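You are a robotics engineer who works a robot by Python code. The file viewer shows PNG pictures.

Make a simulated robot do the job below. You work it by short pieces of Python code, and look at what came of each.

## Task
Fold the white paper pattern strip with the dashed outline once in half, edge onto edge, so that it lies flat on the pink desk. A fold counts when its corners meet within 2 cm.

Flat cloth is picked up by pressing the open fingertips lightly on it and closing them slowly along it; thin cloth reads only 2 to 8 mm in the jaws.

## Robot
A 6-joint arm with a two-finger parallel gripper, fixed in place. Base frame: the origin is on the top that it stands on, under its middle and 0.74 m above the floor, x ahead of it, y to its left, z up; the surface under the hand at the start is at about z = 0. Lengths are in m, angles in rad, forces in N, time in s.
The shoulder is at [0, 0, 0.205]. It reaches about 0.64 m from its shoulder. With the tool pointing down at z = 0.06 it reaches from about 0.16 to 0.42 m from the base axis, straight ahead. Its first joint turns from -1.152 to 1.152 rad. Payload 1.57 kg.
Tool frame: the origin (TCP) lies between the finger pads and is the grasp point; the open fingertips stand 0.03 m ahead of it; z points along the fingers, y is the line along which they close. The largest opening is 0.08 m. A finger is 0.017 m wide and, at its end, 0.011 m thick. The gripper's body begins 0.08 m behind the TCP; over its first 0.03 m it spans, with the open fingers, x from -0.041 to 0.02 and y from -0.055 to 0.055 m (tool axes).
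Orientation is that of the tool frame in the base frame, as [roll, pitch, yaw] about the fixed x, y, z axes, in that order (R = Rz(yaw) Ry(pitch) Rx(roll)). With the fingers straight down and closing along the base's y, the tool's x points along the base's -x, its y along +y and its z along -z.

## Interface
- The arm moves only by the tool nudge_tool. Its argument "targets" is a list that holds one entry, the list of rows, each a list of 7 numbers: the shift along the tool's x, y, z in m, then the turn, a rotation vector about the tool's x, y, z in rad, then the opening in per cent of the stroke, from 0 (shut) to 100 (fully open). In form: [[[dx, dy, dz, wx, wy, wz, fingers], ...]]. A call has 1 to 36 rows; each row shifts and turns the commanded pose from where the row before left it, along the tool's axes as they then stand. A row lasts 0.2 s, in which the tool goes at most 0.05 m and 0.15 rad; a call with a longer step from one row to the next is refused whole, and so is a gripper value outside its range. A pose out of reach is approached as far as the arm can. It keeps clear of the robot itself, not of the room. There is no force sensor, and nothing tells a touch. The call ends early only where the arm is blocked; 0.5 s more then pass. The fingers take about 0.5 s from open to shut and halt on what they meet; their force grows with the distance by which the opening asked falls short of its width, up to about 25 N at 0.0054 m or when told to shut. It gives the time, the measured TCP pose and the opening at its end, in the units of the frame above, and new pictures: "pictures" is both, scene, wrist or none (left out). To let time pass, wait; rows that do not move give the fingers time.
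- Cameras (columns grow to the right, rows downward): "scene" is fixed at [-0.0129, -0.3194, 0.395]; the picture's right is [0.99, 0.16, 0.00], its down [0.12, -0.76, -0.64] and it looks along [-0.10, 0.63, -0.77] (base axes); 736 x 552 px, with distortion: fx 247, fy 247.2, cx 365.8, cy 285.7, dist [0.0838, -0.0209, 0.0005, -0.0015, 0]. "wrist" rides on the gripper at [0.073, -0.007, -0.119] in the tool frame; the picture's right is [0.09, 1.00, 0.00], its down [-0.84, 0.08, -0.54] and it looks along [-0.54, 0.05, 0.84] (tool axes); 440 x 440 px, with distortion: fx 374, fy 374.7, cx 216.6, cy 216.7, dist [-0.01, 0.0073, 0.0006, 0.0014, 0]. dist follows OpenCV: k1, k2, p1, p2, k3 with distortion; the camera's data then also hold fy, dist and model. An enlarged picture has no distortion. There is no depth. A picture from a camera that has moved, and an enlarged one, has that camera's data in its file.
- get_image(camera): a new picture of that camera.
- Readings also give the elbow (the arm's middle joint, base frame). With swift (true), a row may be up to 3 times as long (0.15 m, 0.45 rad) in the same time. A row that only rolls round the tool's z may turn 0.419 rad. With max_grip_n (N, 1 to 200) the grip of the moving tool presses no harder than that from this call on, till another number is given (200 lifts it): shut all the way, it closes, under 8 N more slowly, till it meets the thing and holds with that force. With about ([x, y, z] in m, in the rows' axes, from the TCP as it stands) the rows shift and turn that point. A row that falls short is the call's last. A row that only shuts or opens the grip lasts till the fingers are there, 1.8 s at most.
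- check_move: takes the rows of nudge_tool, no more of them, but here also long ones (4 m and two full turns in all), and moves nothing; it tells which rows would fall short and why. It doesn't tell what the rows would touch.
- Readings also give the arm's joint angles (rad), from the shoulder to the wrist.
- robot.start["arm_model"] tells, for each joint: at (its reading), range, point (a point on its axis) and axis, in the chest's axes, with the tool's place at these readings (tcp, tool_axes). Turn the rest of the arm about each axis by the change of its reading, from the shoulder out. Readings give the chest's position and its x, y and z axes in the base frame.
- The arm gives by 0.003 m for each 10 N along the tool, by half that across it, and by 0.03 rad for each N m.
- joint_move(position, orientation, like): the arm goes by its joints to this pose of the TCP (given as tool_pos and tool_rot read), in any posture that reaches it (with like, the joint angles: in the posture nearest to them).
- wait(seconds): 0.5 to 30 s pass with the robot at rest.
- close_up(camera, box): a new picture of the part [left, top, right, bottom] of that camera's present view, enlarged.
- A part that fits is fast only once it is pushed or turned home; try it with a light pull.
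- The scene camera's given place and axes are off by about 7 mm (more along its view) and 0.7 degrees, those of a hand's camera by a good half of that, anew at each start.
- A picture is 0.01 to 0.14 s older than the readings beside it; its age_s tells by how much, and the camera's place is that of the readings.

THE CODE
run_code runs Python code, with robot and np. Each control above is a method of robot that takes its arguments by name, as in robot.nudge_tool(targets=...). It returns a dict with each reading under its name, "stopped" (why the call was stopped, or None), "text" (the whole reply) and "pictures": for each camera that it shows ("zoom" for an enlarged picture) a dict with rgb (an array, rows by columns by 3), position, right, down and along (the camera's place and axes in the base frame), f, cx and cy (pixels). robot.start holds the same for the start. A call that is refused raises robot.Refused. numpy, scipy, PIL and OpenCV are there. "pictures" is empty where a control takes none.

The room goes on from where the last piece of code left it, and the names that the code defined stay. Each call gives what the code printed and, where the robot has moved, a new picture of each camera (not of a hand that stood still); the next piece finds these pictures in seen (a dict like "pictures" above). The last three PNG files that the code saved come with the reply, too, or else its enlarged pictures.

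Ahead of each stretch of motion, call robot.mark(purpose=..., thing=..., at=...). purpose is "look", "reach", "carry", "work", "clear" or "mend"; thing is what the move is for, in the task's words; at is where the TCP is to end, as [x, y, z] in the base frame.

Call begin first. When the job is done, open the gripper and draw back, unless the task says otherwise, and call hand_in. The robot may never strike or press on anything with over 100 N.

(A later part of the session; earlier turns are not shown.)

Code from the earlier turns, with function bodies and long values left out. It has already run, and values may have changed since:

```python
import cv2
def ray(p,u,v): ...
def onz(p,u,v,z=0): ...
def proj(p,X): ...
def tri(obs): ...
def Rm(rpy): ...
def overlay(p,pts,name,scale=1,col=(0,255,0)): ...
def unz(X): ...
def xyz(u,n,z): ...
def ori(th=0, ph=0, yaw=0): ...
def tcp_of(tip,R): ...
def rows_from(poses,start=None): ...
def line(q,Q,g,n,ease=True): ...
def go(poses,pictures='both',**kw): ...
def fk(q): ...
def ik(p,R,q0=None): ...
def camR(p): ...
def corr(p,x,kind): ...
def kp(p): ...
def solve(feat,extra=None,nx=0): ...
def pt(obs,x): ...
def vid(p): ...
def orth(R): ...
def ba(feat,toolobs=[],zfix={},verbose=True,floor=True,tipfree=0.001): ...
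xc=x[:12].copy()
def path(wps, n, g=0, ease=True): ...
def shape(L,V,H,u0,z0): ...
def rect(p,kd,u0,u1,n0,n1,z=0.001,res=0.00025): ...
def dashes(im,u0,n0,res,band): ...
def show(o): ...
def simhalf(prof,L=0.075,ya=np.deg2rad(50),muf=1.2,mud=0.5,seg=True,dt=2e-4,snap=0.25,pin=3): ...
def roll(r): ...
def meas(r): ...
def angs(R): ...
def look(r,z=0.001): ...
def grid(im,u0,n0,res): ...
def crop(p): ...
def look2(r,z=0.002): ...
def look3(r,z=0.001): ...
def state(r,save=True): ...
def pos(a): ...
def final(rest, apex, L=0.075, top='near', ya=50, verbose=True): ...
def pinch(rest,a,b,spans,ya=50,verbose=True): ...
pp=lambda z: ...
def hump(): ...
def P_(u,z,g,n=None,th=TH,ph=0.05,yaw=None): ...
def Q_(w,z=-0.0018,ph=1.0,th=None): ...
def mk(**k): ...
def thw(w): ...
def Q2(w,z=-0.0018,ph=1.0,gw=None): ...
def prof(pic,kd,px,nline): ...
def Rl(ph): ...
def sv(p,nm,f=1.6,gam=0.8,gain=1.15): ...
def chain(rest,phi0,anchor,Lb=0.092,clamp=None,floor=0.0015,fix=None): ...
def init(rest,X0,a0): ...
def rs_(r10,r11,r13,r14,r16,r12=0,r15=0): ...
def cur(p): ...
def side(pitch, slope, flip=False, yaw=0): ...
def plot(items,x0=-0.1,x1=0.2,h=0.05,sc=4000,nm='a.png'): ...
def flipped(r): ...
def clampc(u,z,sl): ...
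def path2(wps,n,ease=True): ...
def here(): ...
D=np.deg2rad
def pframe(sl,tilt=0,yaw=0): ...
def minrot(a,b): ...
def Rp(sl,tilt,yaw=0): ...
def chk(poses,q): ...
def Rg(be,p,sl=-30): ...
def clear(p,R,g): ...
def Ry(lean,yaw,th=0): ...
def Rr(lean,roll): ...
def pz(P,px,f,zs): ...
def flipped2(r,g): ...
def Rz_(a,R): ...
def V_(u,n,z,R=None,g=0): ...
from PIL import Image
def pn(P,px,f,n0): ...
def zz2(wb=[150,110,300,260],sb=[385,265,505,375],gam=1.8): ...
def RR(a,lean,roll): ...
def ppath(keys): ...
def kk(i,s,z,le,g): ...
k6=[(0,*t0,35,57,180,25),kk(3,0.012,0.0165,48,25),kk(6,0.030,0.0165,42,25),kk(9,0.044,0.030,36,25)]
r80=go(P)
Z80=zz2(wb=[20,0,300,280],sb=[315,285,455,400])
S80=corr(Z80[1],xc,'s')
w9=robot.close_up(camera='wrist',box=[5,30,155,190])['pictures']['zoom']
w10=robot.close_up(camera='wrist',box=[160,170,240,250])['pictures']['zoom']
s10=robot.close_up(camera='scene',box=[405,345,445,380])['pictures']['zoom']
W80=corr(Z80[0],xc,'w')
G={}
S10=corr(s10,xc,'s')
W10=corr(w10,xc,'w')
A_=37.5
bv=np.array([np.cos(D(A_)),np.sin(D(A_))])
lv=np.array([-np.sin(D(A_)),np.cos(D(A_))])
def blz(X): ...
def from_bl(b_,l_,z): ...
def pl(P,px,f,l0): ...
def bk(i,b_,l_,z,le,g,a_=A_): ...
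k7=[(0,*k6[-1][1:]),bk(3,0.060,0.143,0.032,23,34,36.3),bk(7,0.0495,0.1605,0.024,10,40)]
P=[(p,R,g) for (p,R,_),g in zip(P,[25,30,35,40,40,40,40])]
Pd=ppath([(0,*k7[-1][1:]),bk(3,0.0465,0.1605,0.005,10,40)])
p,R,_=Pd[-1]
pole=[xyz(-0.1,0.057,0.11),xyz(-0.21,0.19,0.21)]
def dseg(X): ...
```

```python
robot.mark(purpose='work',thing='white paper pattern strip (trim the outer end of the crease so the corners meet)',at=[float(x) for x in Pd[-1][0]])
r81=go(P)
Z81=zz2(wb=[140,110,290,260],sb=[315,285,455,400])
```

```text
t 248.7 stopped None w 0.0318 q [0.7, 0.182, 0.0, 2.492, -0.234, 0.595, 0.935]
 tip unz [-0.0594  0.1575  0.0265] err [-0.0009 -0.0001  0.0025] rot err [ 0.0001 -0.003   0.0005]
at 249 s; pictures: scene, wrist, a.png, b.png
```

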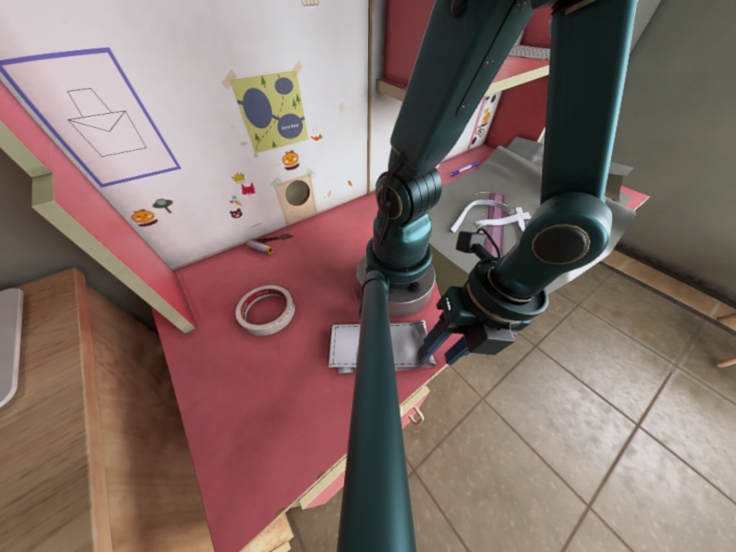

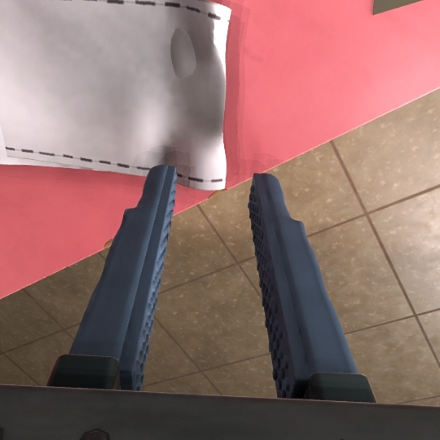

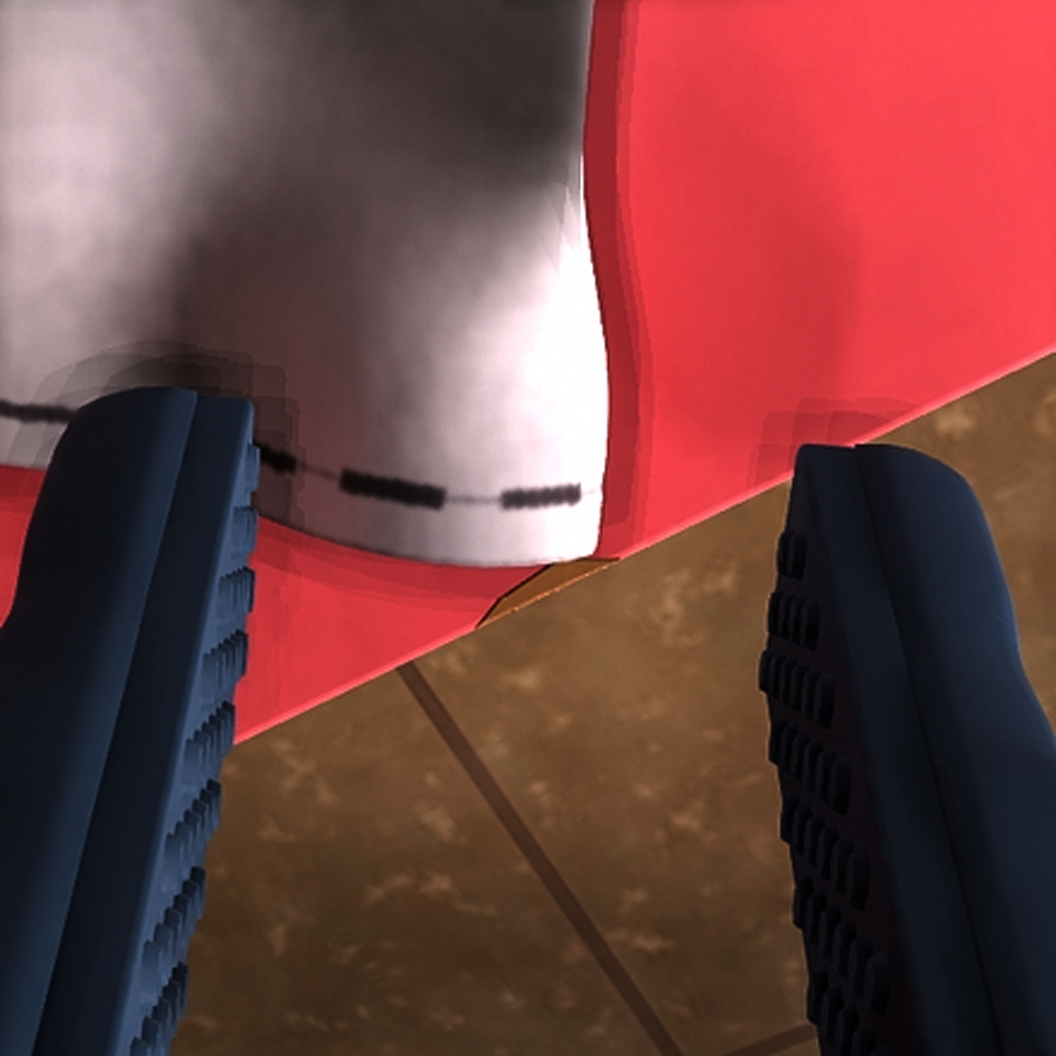

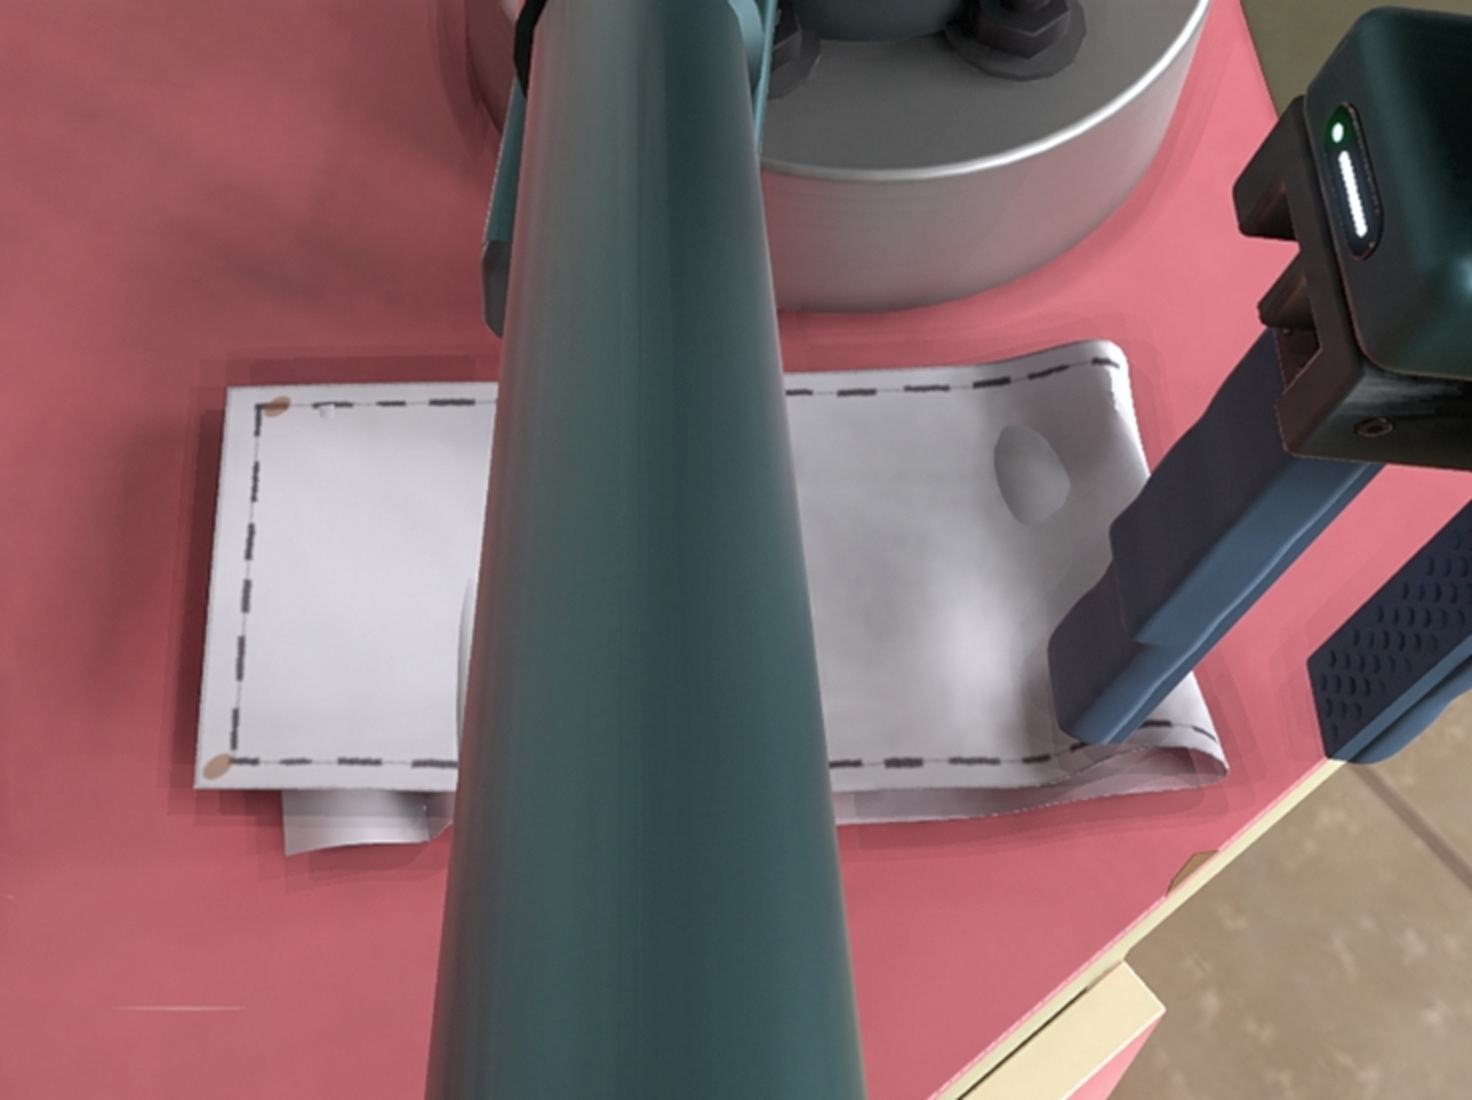

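```python
W81=corr(Z81[0],xc,'w')
for nm,ps,pw in [('dashA out',(718,385),(445,497)),('dashA in',(601,393),(342,480)),('dashB in',(777,398),(502,499)),('dashB out',(832,427),(580,492)),('dashC out',(537,418),(295,465)),('apex',(866,515),(597,555))]:
    X,e=tri([(S10,ps[0]/1.6,ps[1]/1.6),(W81,pw[0]/2.4,pw[1]/2.4)]);print(nm,blz(X).round(4),round(e[0]*1000,1))
for nm,pa,pw in [('w-w A out',(408,628),(445,497)),('w-w B out',(408,628),(580,492)),('apex',(447,697),(597,555))]:
    X,e=tri([(W10,pa[0]/2,pa[1]/2),(W81,pw[0]/2.4,pw[1]/2.4)]);print(nm,blz(X).round(4),round(e[0]*1000,1))
pm,Rm_=meas(r81);tm=pm+0.03*Rm_[:,2];print('tip',blz(tm).round(4),'cmd',blz(here()[0]).round(4))
```

```text
dashA out [0.0428 0.1633 0.0163] 1.2
dashA in [0.0356 0.1636 0.0157] 1.2
dashB in [0.0466 0.1635 0.015 ] 1.4
dashB out [0.0511 0.1638 0.0111] 1.1
dashC out [0.0319 0.1642 0.0135] 1.3
apex [0.0526 0.169  0.0099] 1.0
w-w A out [ 0.0399  0.1739 -0.0011] 2.3
w-w B out [0.0507 0.1626 0.0138] 0.7
apex [0.0519 0.1682 0.0112] 0.3
tip [0.0484 0.1607 0.0257] cmd [0.0495 0.1605 0.024 ]
at 249 s; pictures: none, as the robot has not moved
```

```python
Pd=ppath([(0,*k7[-1][1:]),bk(4,0.0456,0.1605,0.0045,10,40)])
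p,R,_=Pd[-1]
r82=go(Pd+[(p,R,g) for g in (35,30,25,20,20)])
Z82=zz2(wb=[140,110,290,260],sb=[315,285,455,400])
```

```text
t 251.0 stopped None w 0.0138 q [0.719, 0.265, 0.0, 2.543, -0.304, 0.464, 0.997]
 tip unz [-0.0625  0.1558  0.0058] err [-0.0009  0.0007  0.0013] rot err [ 0.0021 -0.003   0.0005]
at 251 s; pictures: scene, wrist, a.png, b.png
```

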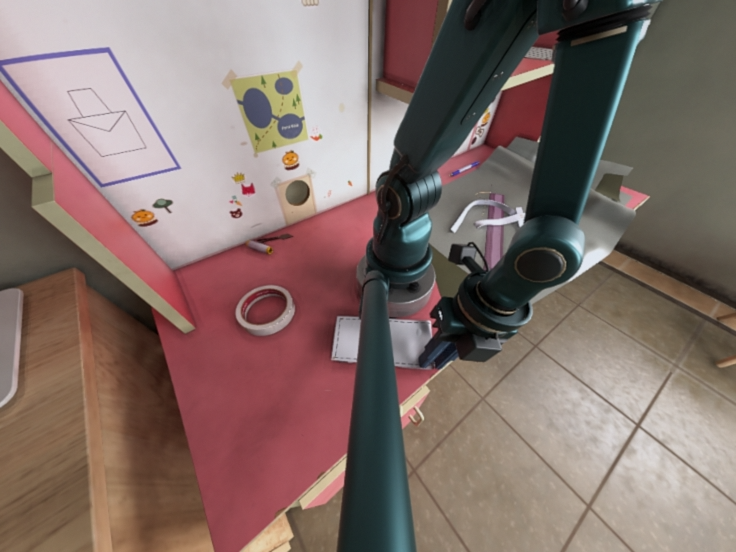

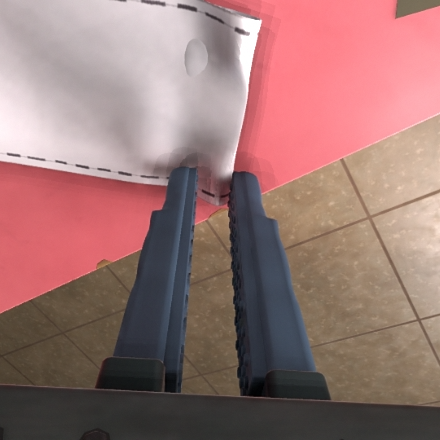

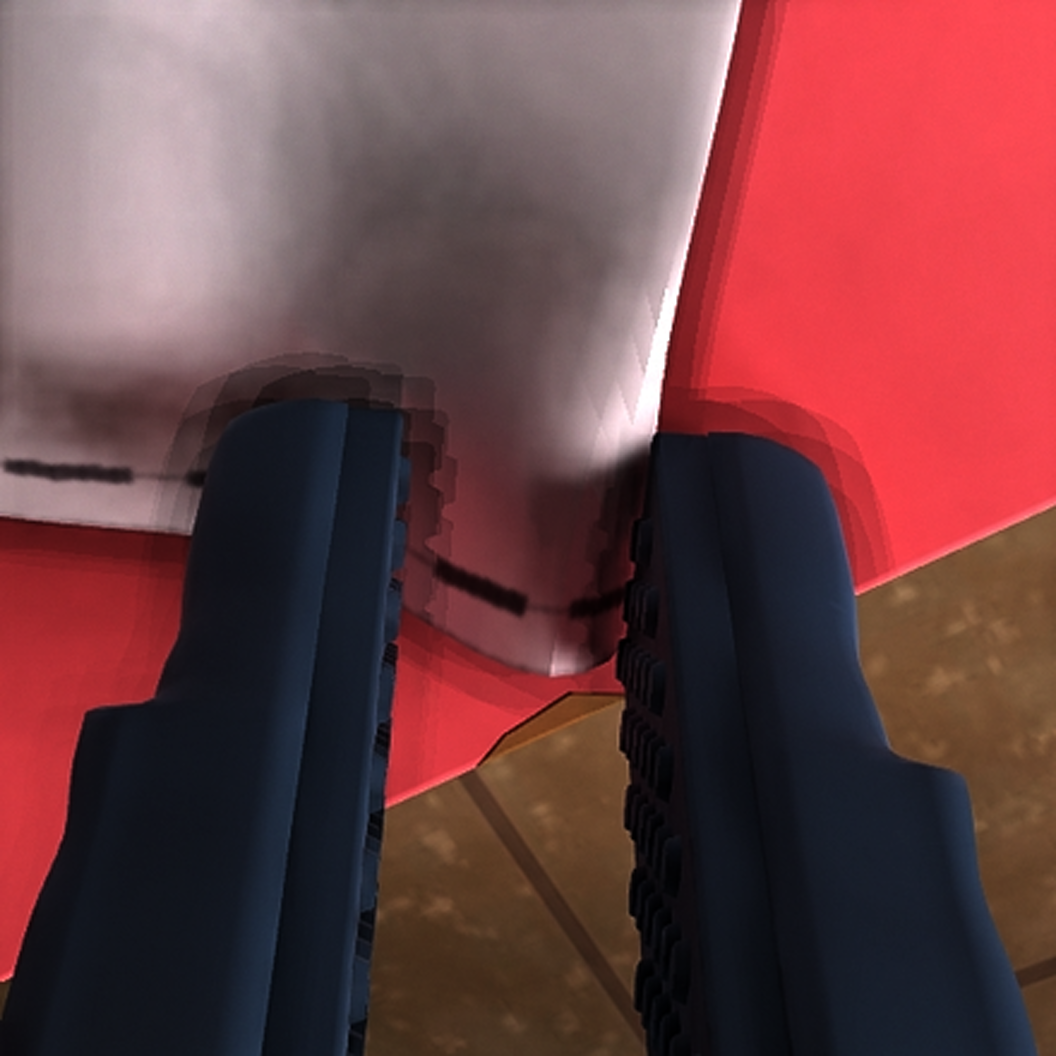

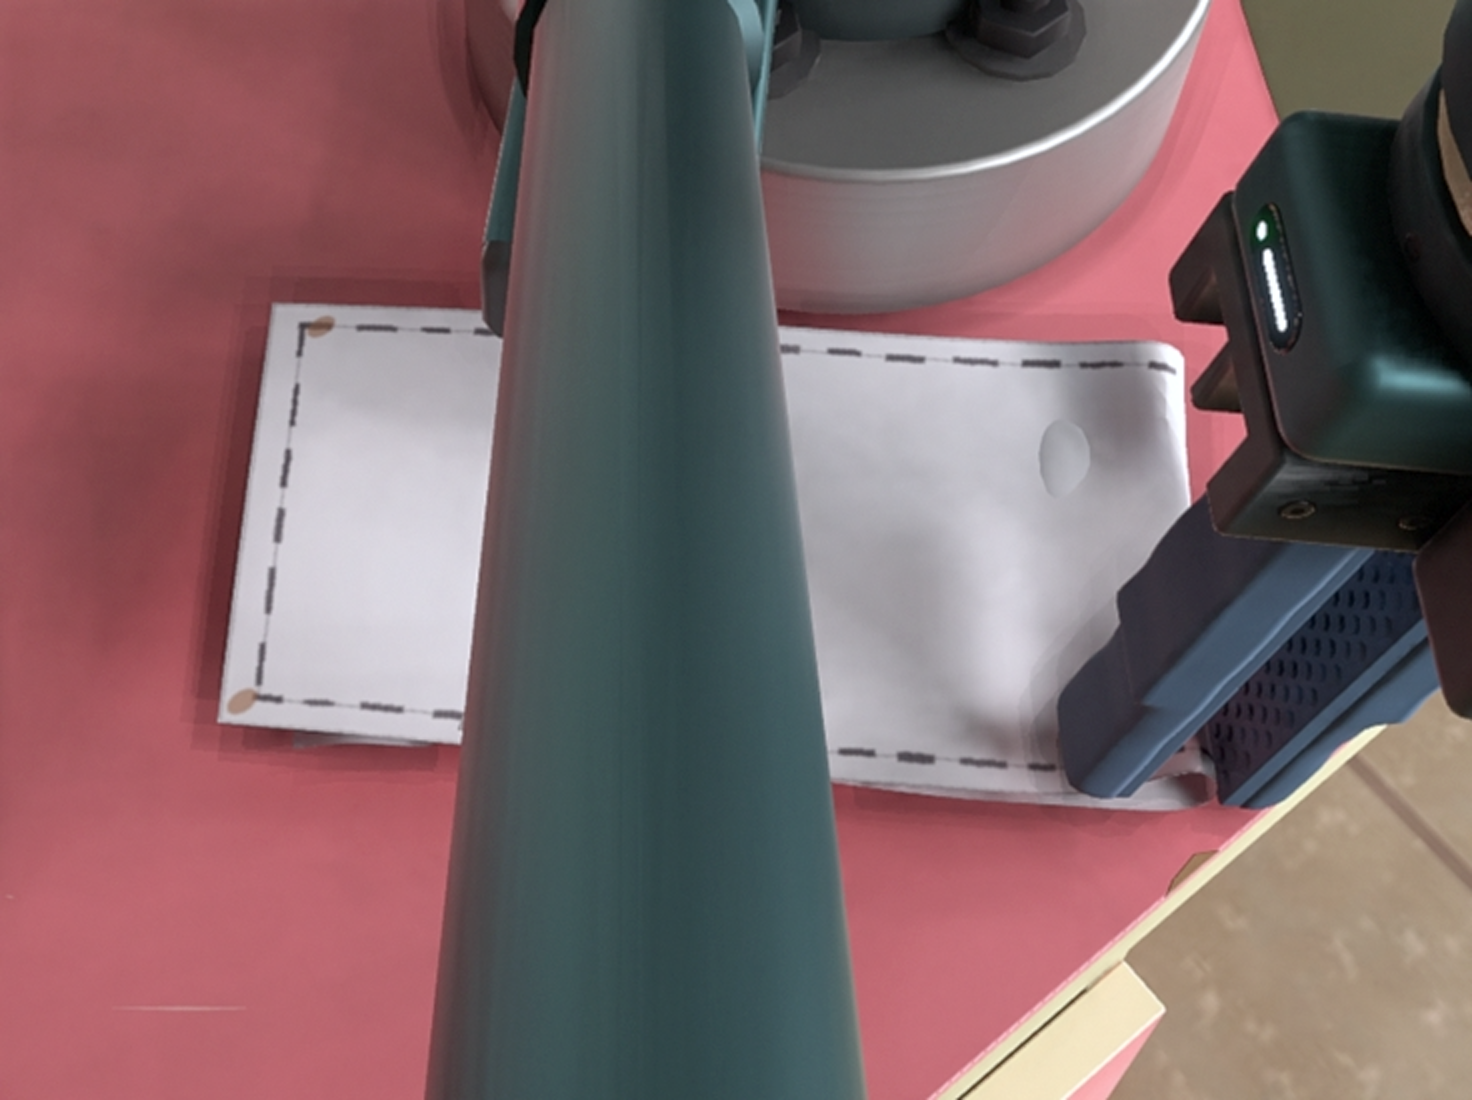

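```python
r83=go([(p,R,g) for g in (15,10,10)])
Z83=zz2(wb=[140,110,290,260],sb=[315,285,455,400])
```

```text
t 252.1 stopped None w 0.007 q [0.719, 0.265, 0.0, 2.543, -0.304, 0.464, 0.997]
 tip unz [-0.0625  0.1558  0.0058] err [-0.0009  0.0007  0.0013] rot err [ 0.0021 -0.0049  0.0008]
at 252 s; pictures: scene, wrist, a.png, b.png
```

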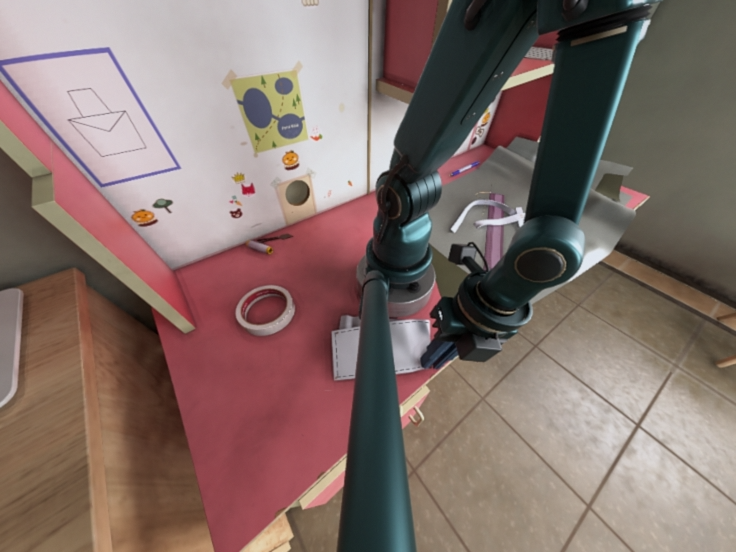

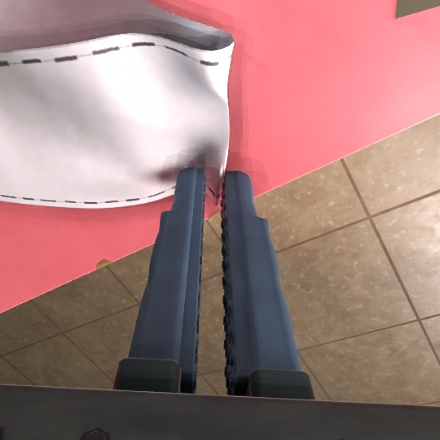

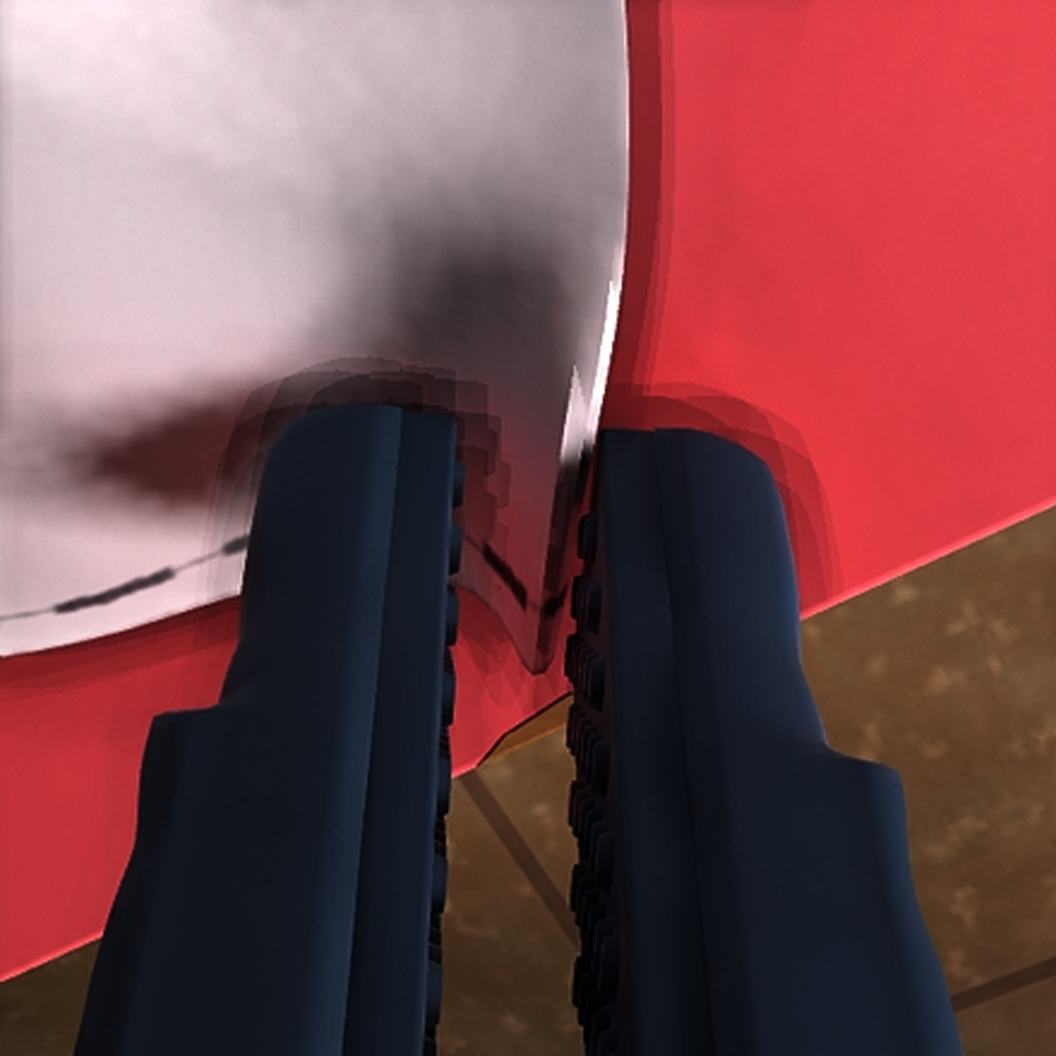

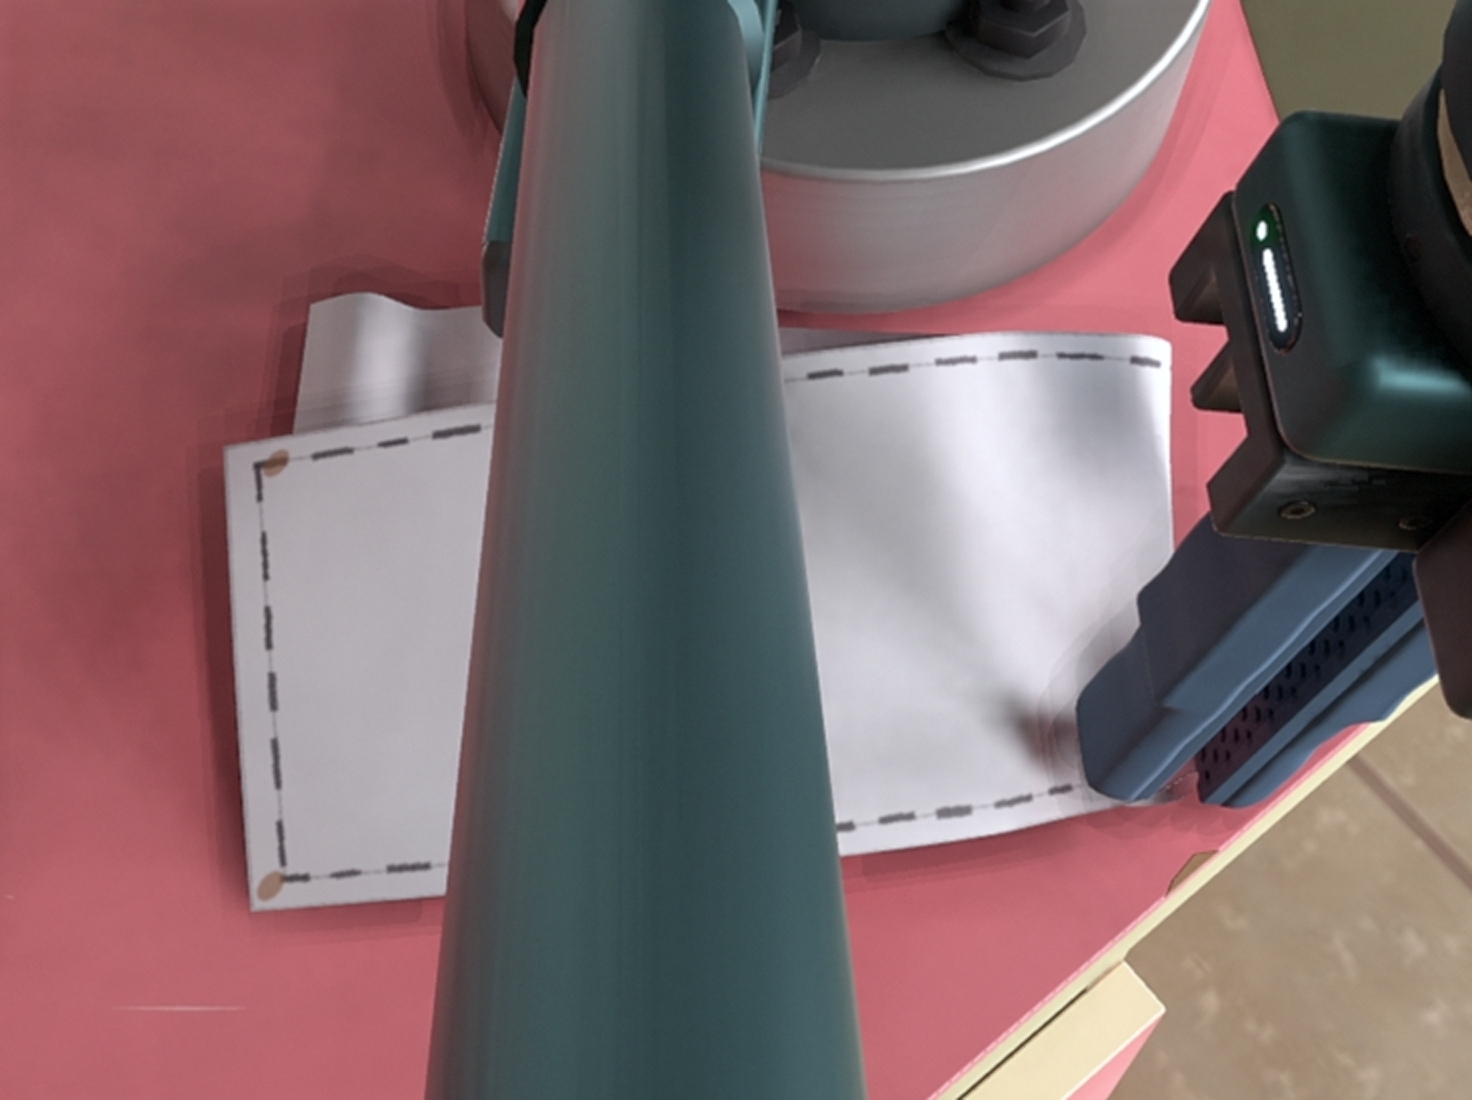

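```python
up=-R[:,2]
r84=go([(p+up*0.001,R,18),(p+up*0.004,R,28),(p+up*0.010,R,38),(p+up*0.016,R,38)])
Z84=zz2(wb=[100,0,360,260],sb=[315,285,455,400])
```

```text
t 254.1 stopped None w 0.0303 q [0.7, 0.195, 0.0, 2.501, -0.244, 0.576, 0.948]
 tip unz [-0.0586  0.1573  0.0227] err [0.0008 0.0004 0.0024] rot err [ 0.0001 -0.003   0.0005]
at 254 s; pictures: scene, wrist, a.png, b.png
```

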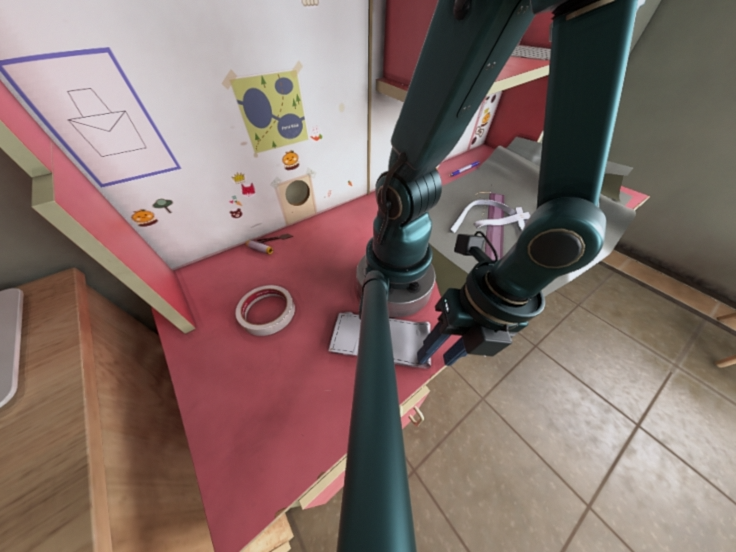

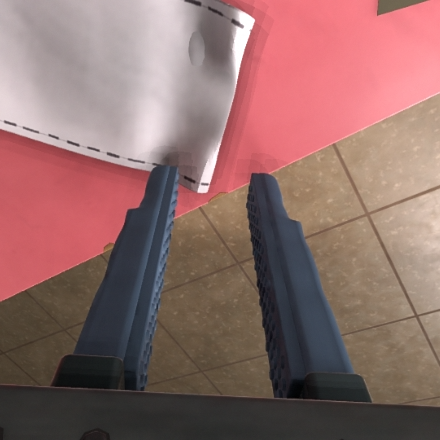

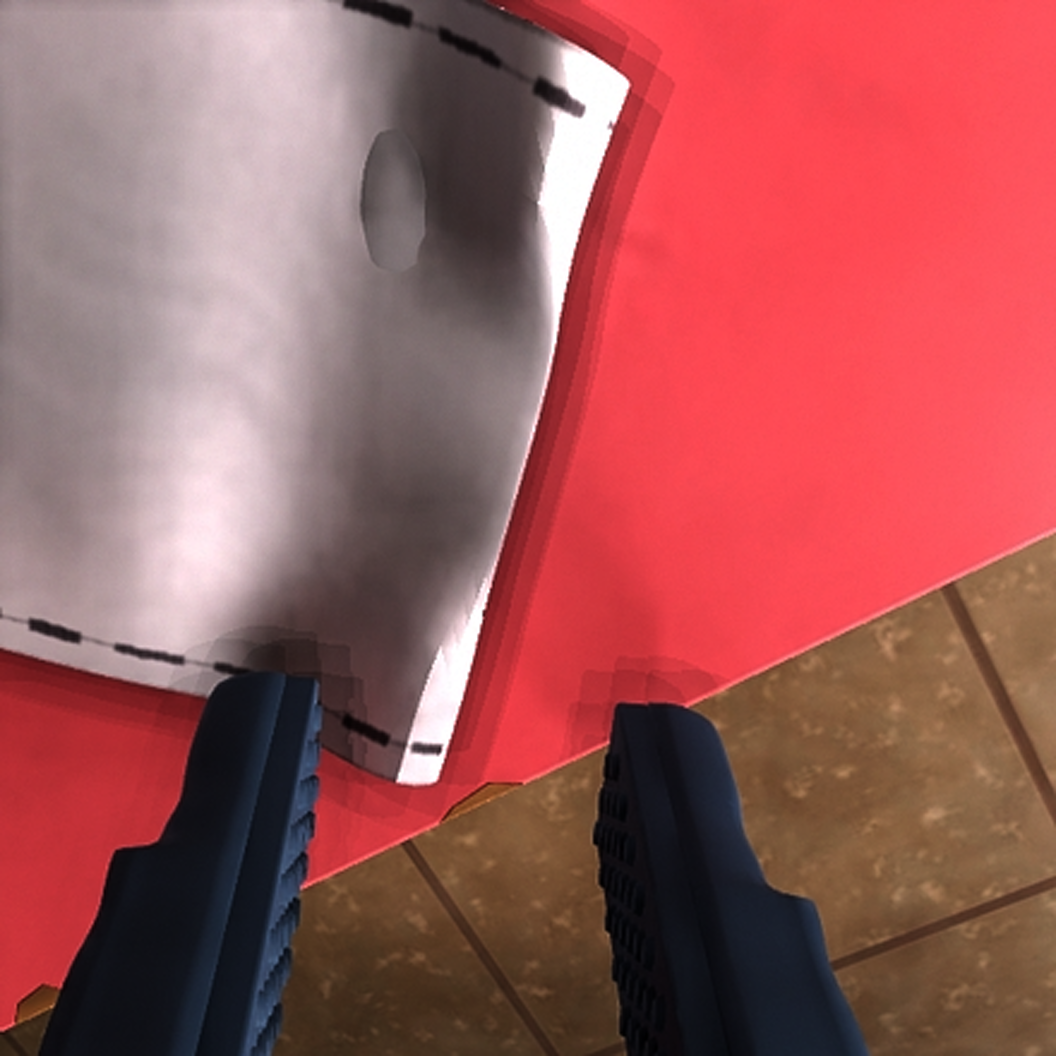

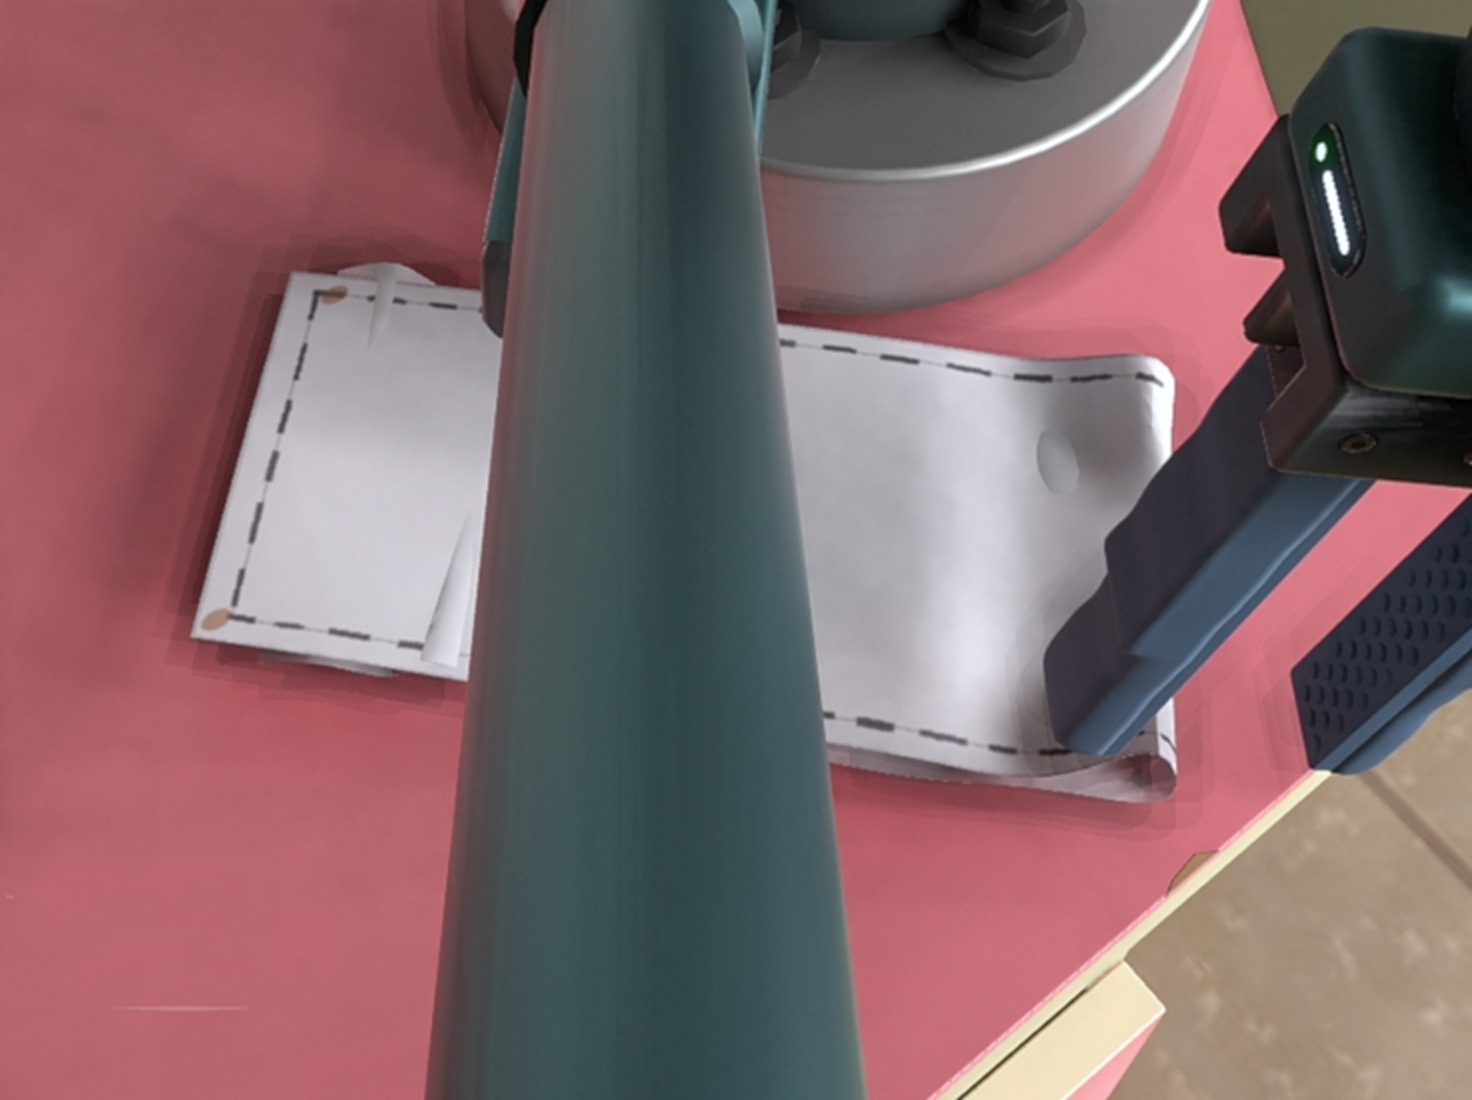

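```python
t0=unz(here()[0])
k8=[(0,*t0,A_,10,180,38),bk(3,0.062,0.158,0.052,15,52),bk(9,0.115,0.140,0.105,36,100)]
P=ppath(k8);P=[(p,R,g) for (p,R,_),g in zip(P,[38,44,52,62,72,82,92,100,100])]
print(robot.check_move(targets=[rows_from(P)])['text'])
robot.mark(purpose='clear',thing='white paper pattern strip',at=[float(x) for x in P[-1][0]])
r85=go(P)
Z85=zz2(wb=[20,20,300,300],sb=[315,285,455,400],gam=1.4)
```

```text
every row is in reach
t 256.4 stopped None w 0.0803 q [0.223, 0.443, 0.0, 1.794, -0.209, 1.497, 1.29]
 tip unz [0.0054 0.1823 0.1071] err [-0.0006  0.001   0.0022] rot err [-0.0047 -0.0026 -0.0019]
at 256 s; pictures: scene, wrist, a.png, b.png
```

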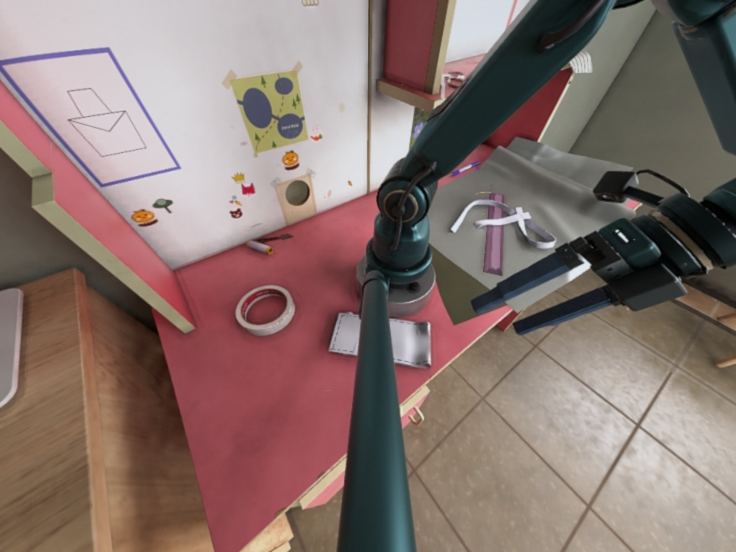

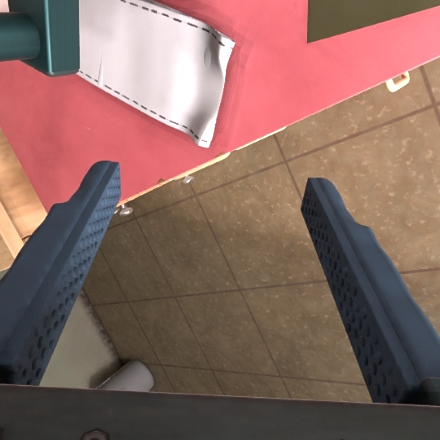

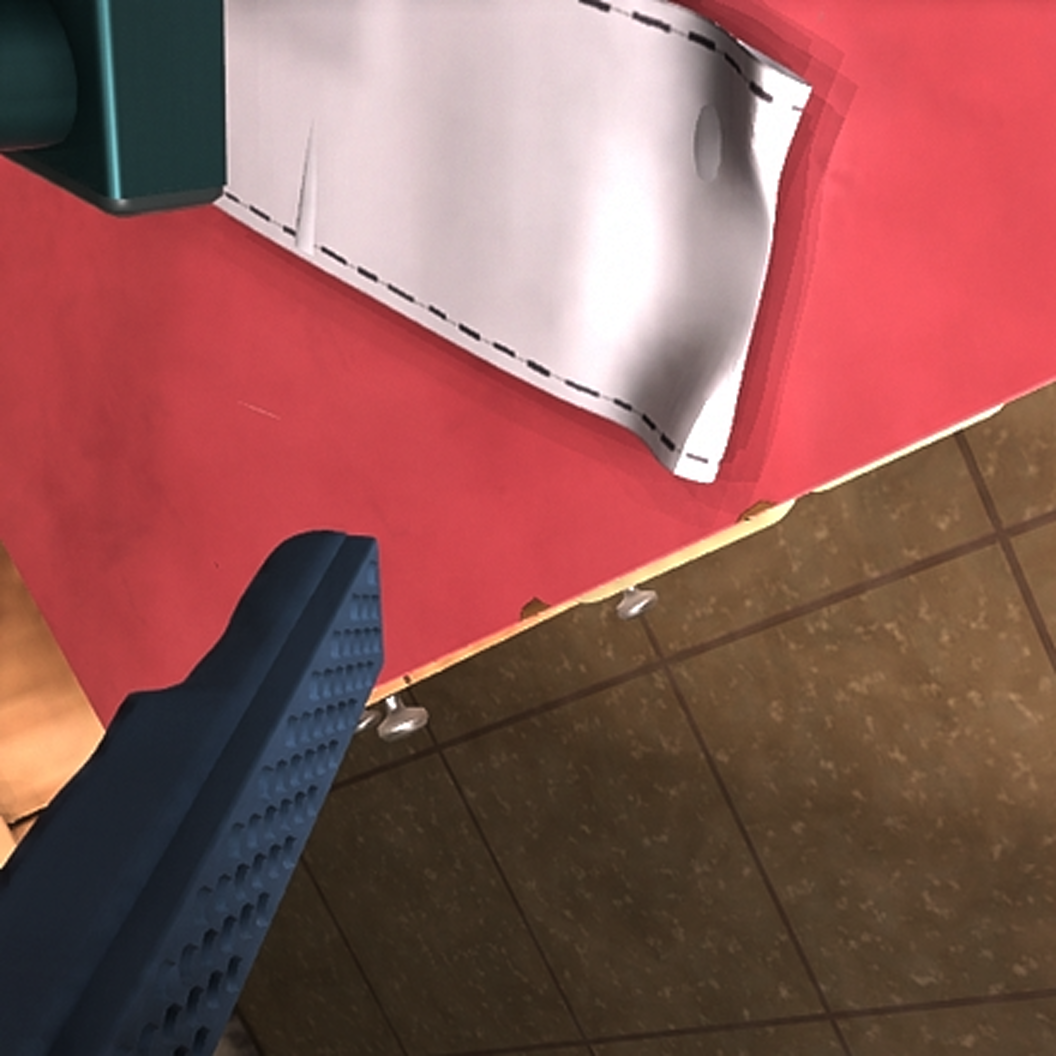

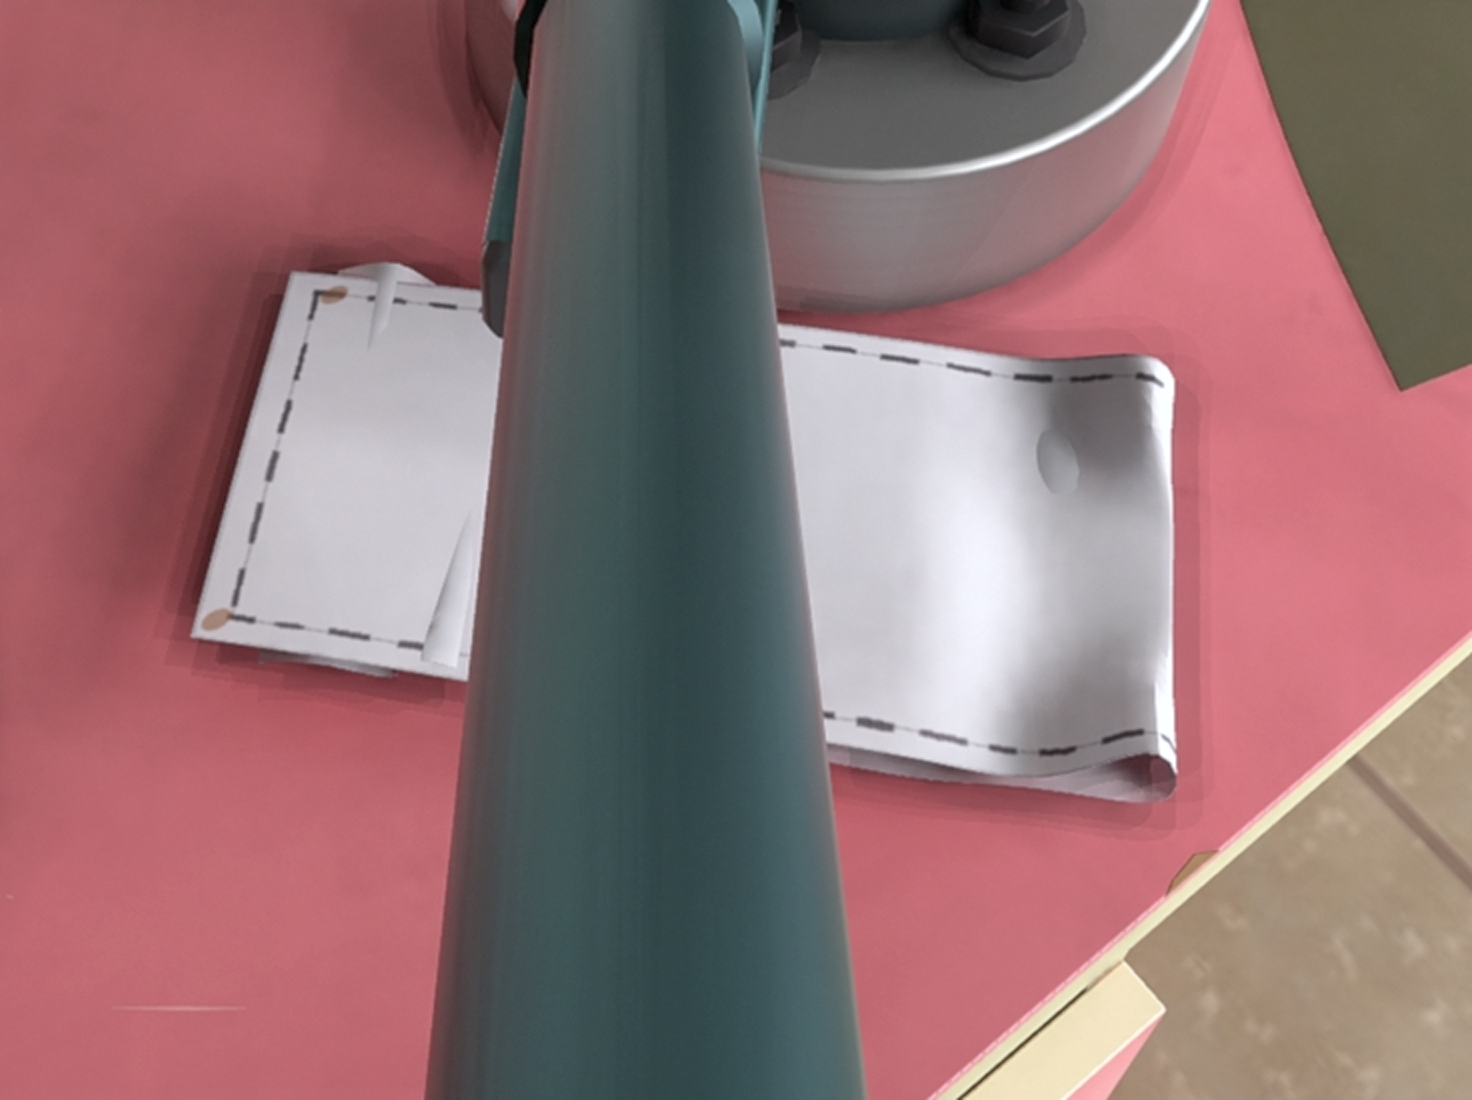

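```python
S85=corr(Z85[1],xc,'s');W85=corr(Z85[0],xc,'w');W84=corr(Z84[0],xc,'w')
for nm,ps,pw,pw2 in [('ridgeP',(1157,752),(675,472),(397,783)),('apexP',(1175,790),(714,480),(437,782)),('ridgeM dash',(1150,379),(762,95),(560,98)),('apexM',(1174,378),(811,90),(631,80)),('valleyP',(1057,751),(630,407),None),('archP',(943,737),(585,389),(148,654)),('poke',(440,664),(305,252),None)]:
    X,e=tri([(S85,ps[0]/2,ps[1]/2),(W85,pw[0]/2.4,pw[1]/2.4)]);out=[nm,unz(X).round(4),round(e[0]*1000,1)]
    if pw2: X,e=tri([(S85,ps[0]/2,ps[1]/2),(W84,pw2[0]/2.4,pw2[1]/2.4)]);out+=[unz(X).round(4),round(e[0]*1000,1)]
    print(*out)
for nm,a1_,a2_ in [('P',(192,636),(260,659)),('M',(290,272),(338,270))]:
    for z1,z2 in [(0.010,0.003),(0.012,0.002),(0.009,0.007)]:
        A1=pz(S85,a1_,2,[z1])[0];A2=pz(S85,a2_,2,[z2])[0];print(nm,A1,A2,round(np.linalg.norm(A1-A2)*1000,1))
s0=robot.start['pictures']['scene']['rgb'];s1=r85['pictures']['scene']['rgb']
im=np.hstack([s0[110:340,400:680],s1[110:340,400:680]])
Image.fromarray(cv2.resize(im,None,fx=2.8,fy=2.8,interpolation=cv2.INTER_CUBIC)).save('a.png')
Image.fromarray(s0).save('b.png')
sN=robot.close_up(camera='scene',box=[425,130,655,330])['pictures']['zoom'];sv(sN,'c.png',f=1.8,gam=0.9,gain=1.05)
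```

```text
ridgeP [-0.0708  0.1582  0.0179] 0.6 [-0.0699  0.1584  0.0159] 0.1
apexP [-0.0694  0.1629  0.0096] 0.8 [-0.0689  0.1633  0.0084] 0.3
ridgeM dash [-0.02    0.1083  0.0144] 0.5 [-0.0178  0.1071  0.0103] 0.5
apexM [-0.0138  0.1103  0.0098] 0.3 [-0.0119  0.109   0.0067] 0.1
valleyP [-0.0805  0.1445  0.0107] 3.2
archP [-0.0928  0.1336  0.008 ] 0.6 [-0.0924  0.1331  0.0062] 0.8
poke [-0.1527  0.0743  0.011 ] 0.8
P [-0.1832  0.0457  0.01  ] [-0.1751  0.0531  0.003 ] 13.0
P [-0.1835  0.0466  0.012 ] [-0.1749  0.0527  0.002 ] 14.5
P [-0.1831  0.0453  0.009 ] [-0.1757  0.0548  0.007 ] 12.2
M [-0.1304 -0.0054  0.01  ] [-0.1208 -0.0044  0.003 ] 11.9
M [-0.131  -0.0042  0.012 ] [-0.1205 -0.0049  0.002 ] 14.5
M [-0.1301 -0.0059  0.009 ] [-0.122  -0.0021  0.007 ] 9.2
at 256 s; pictures: a.png, b.png, c.png
```

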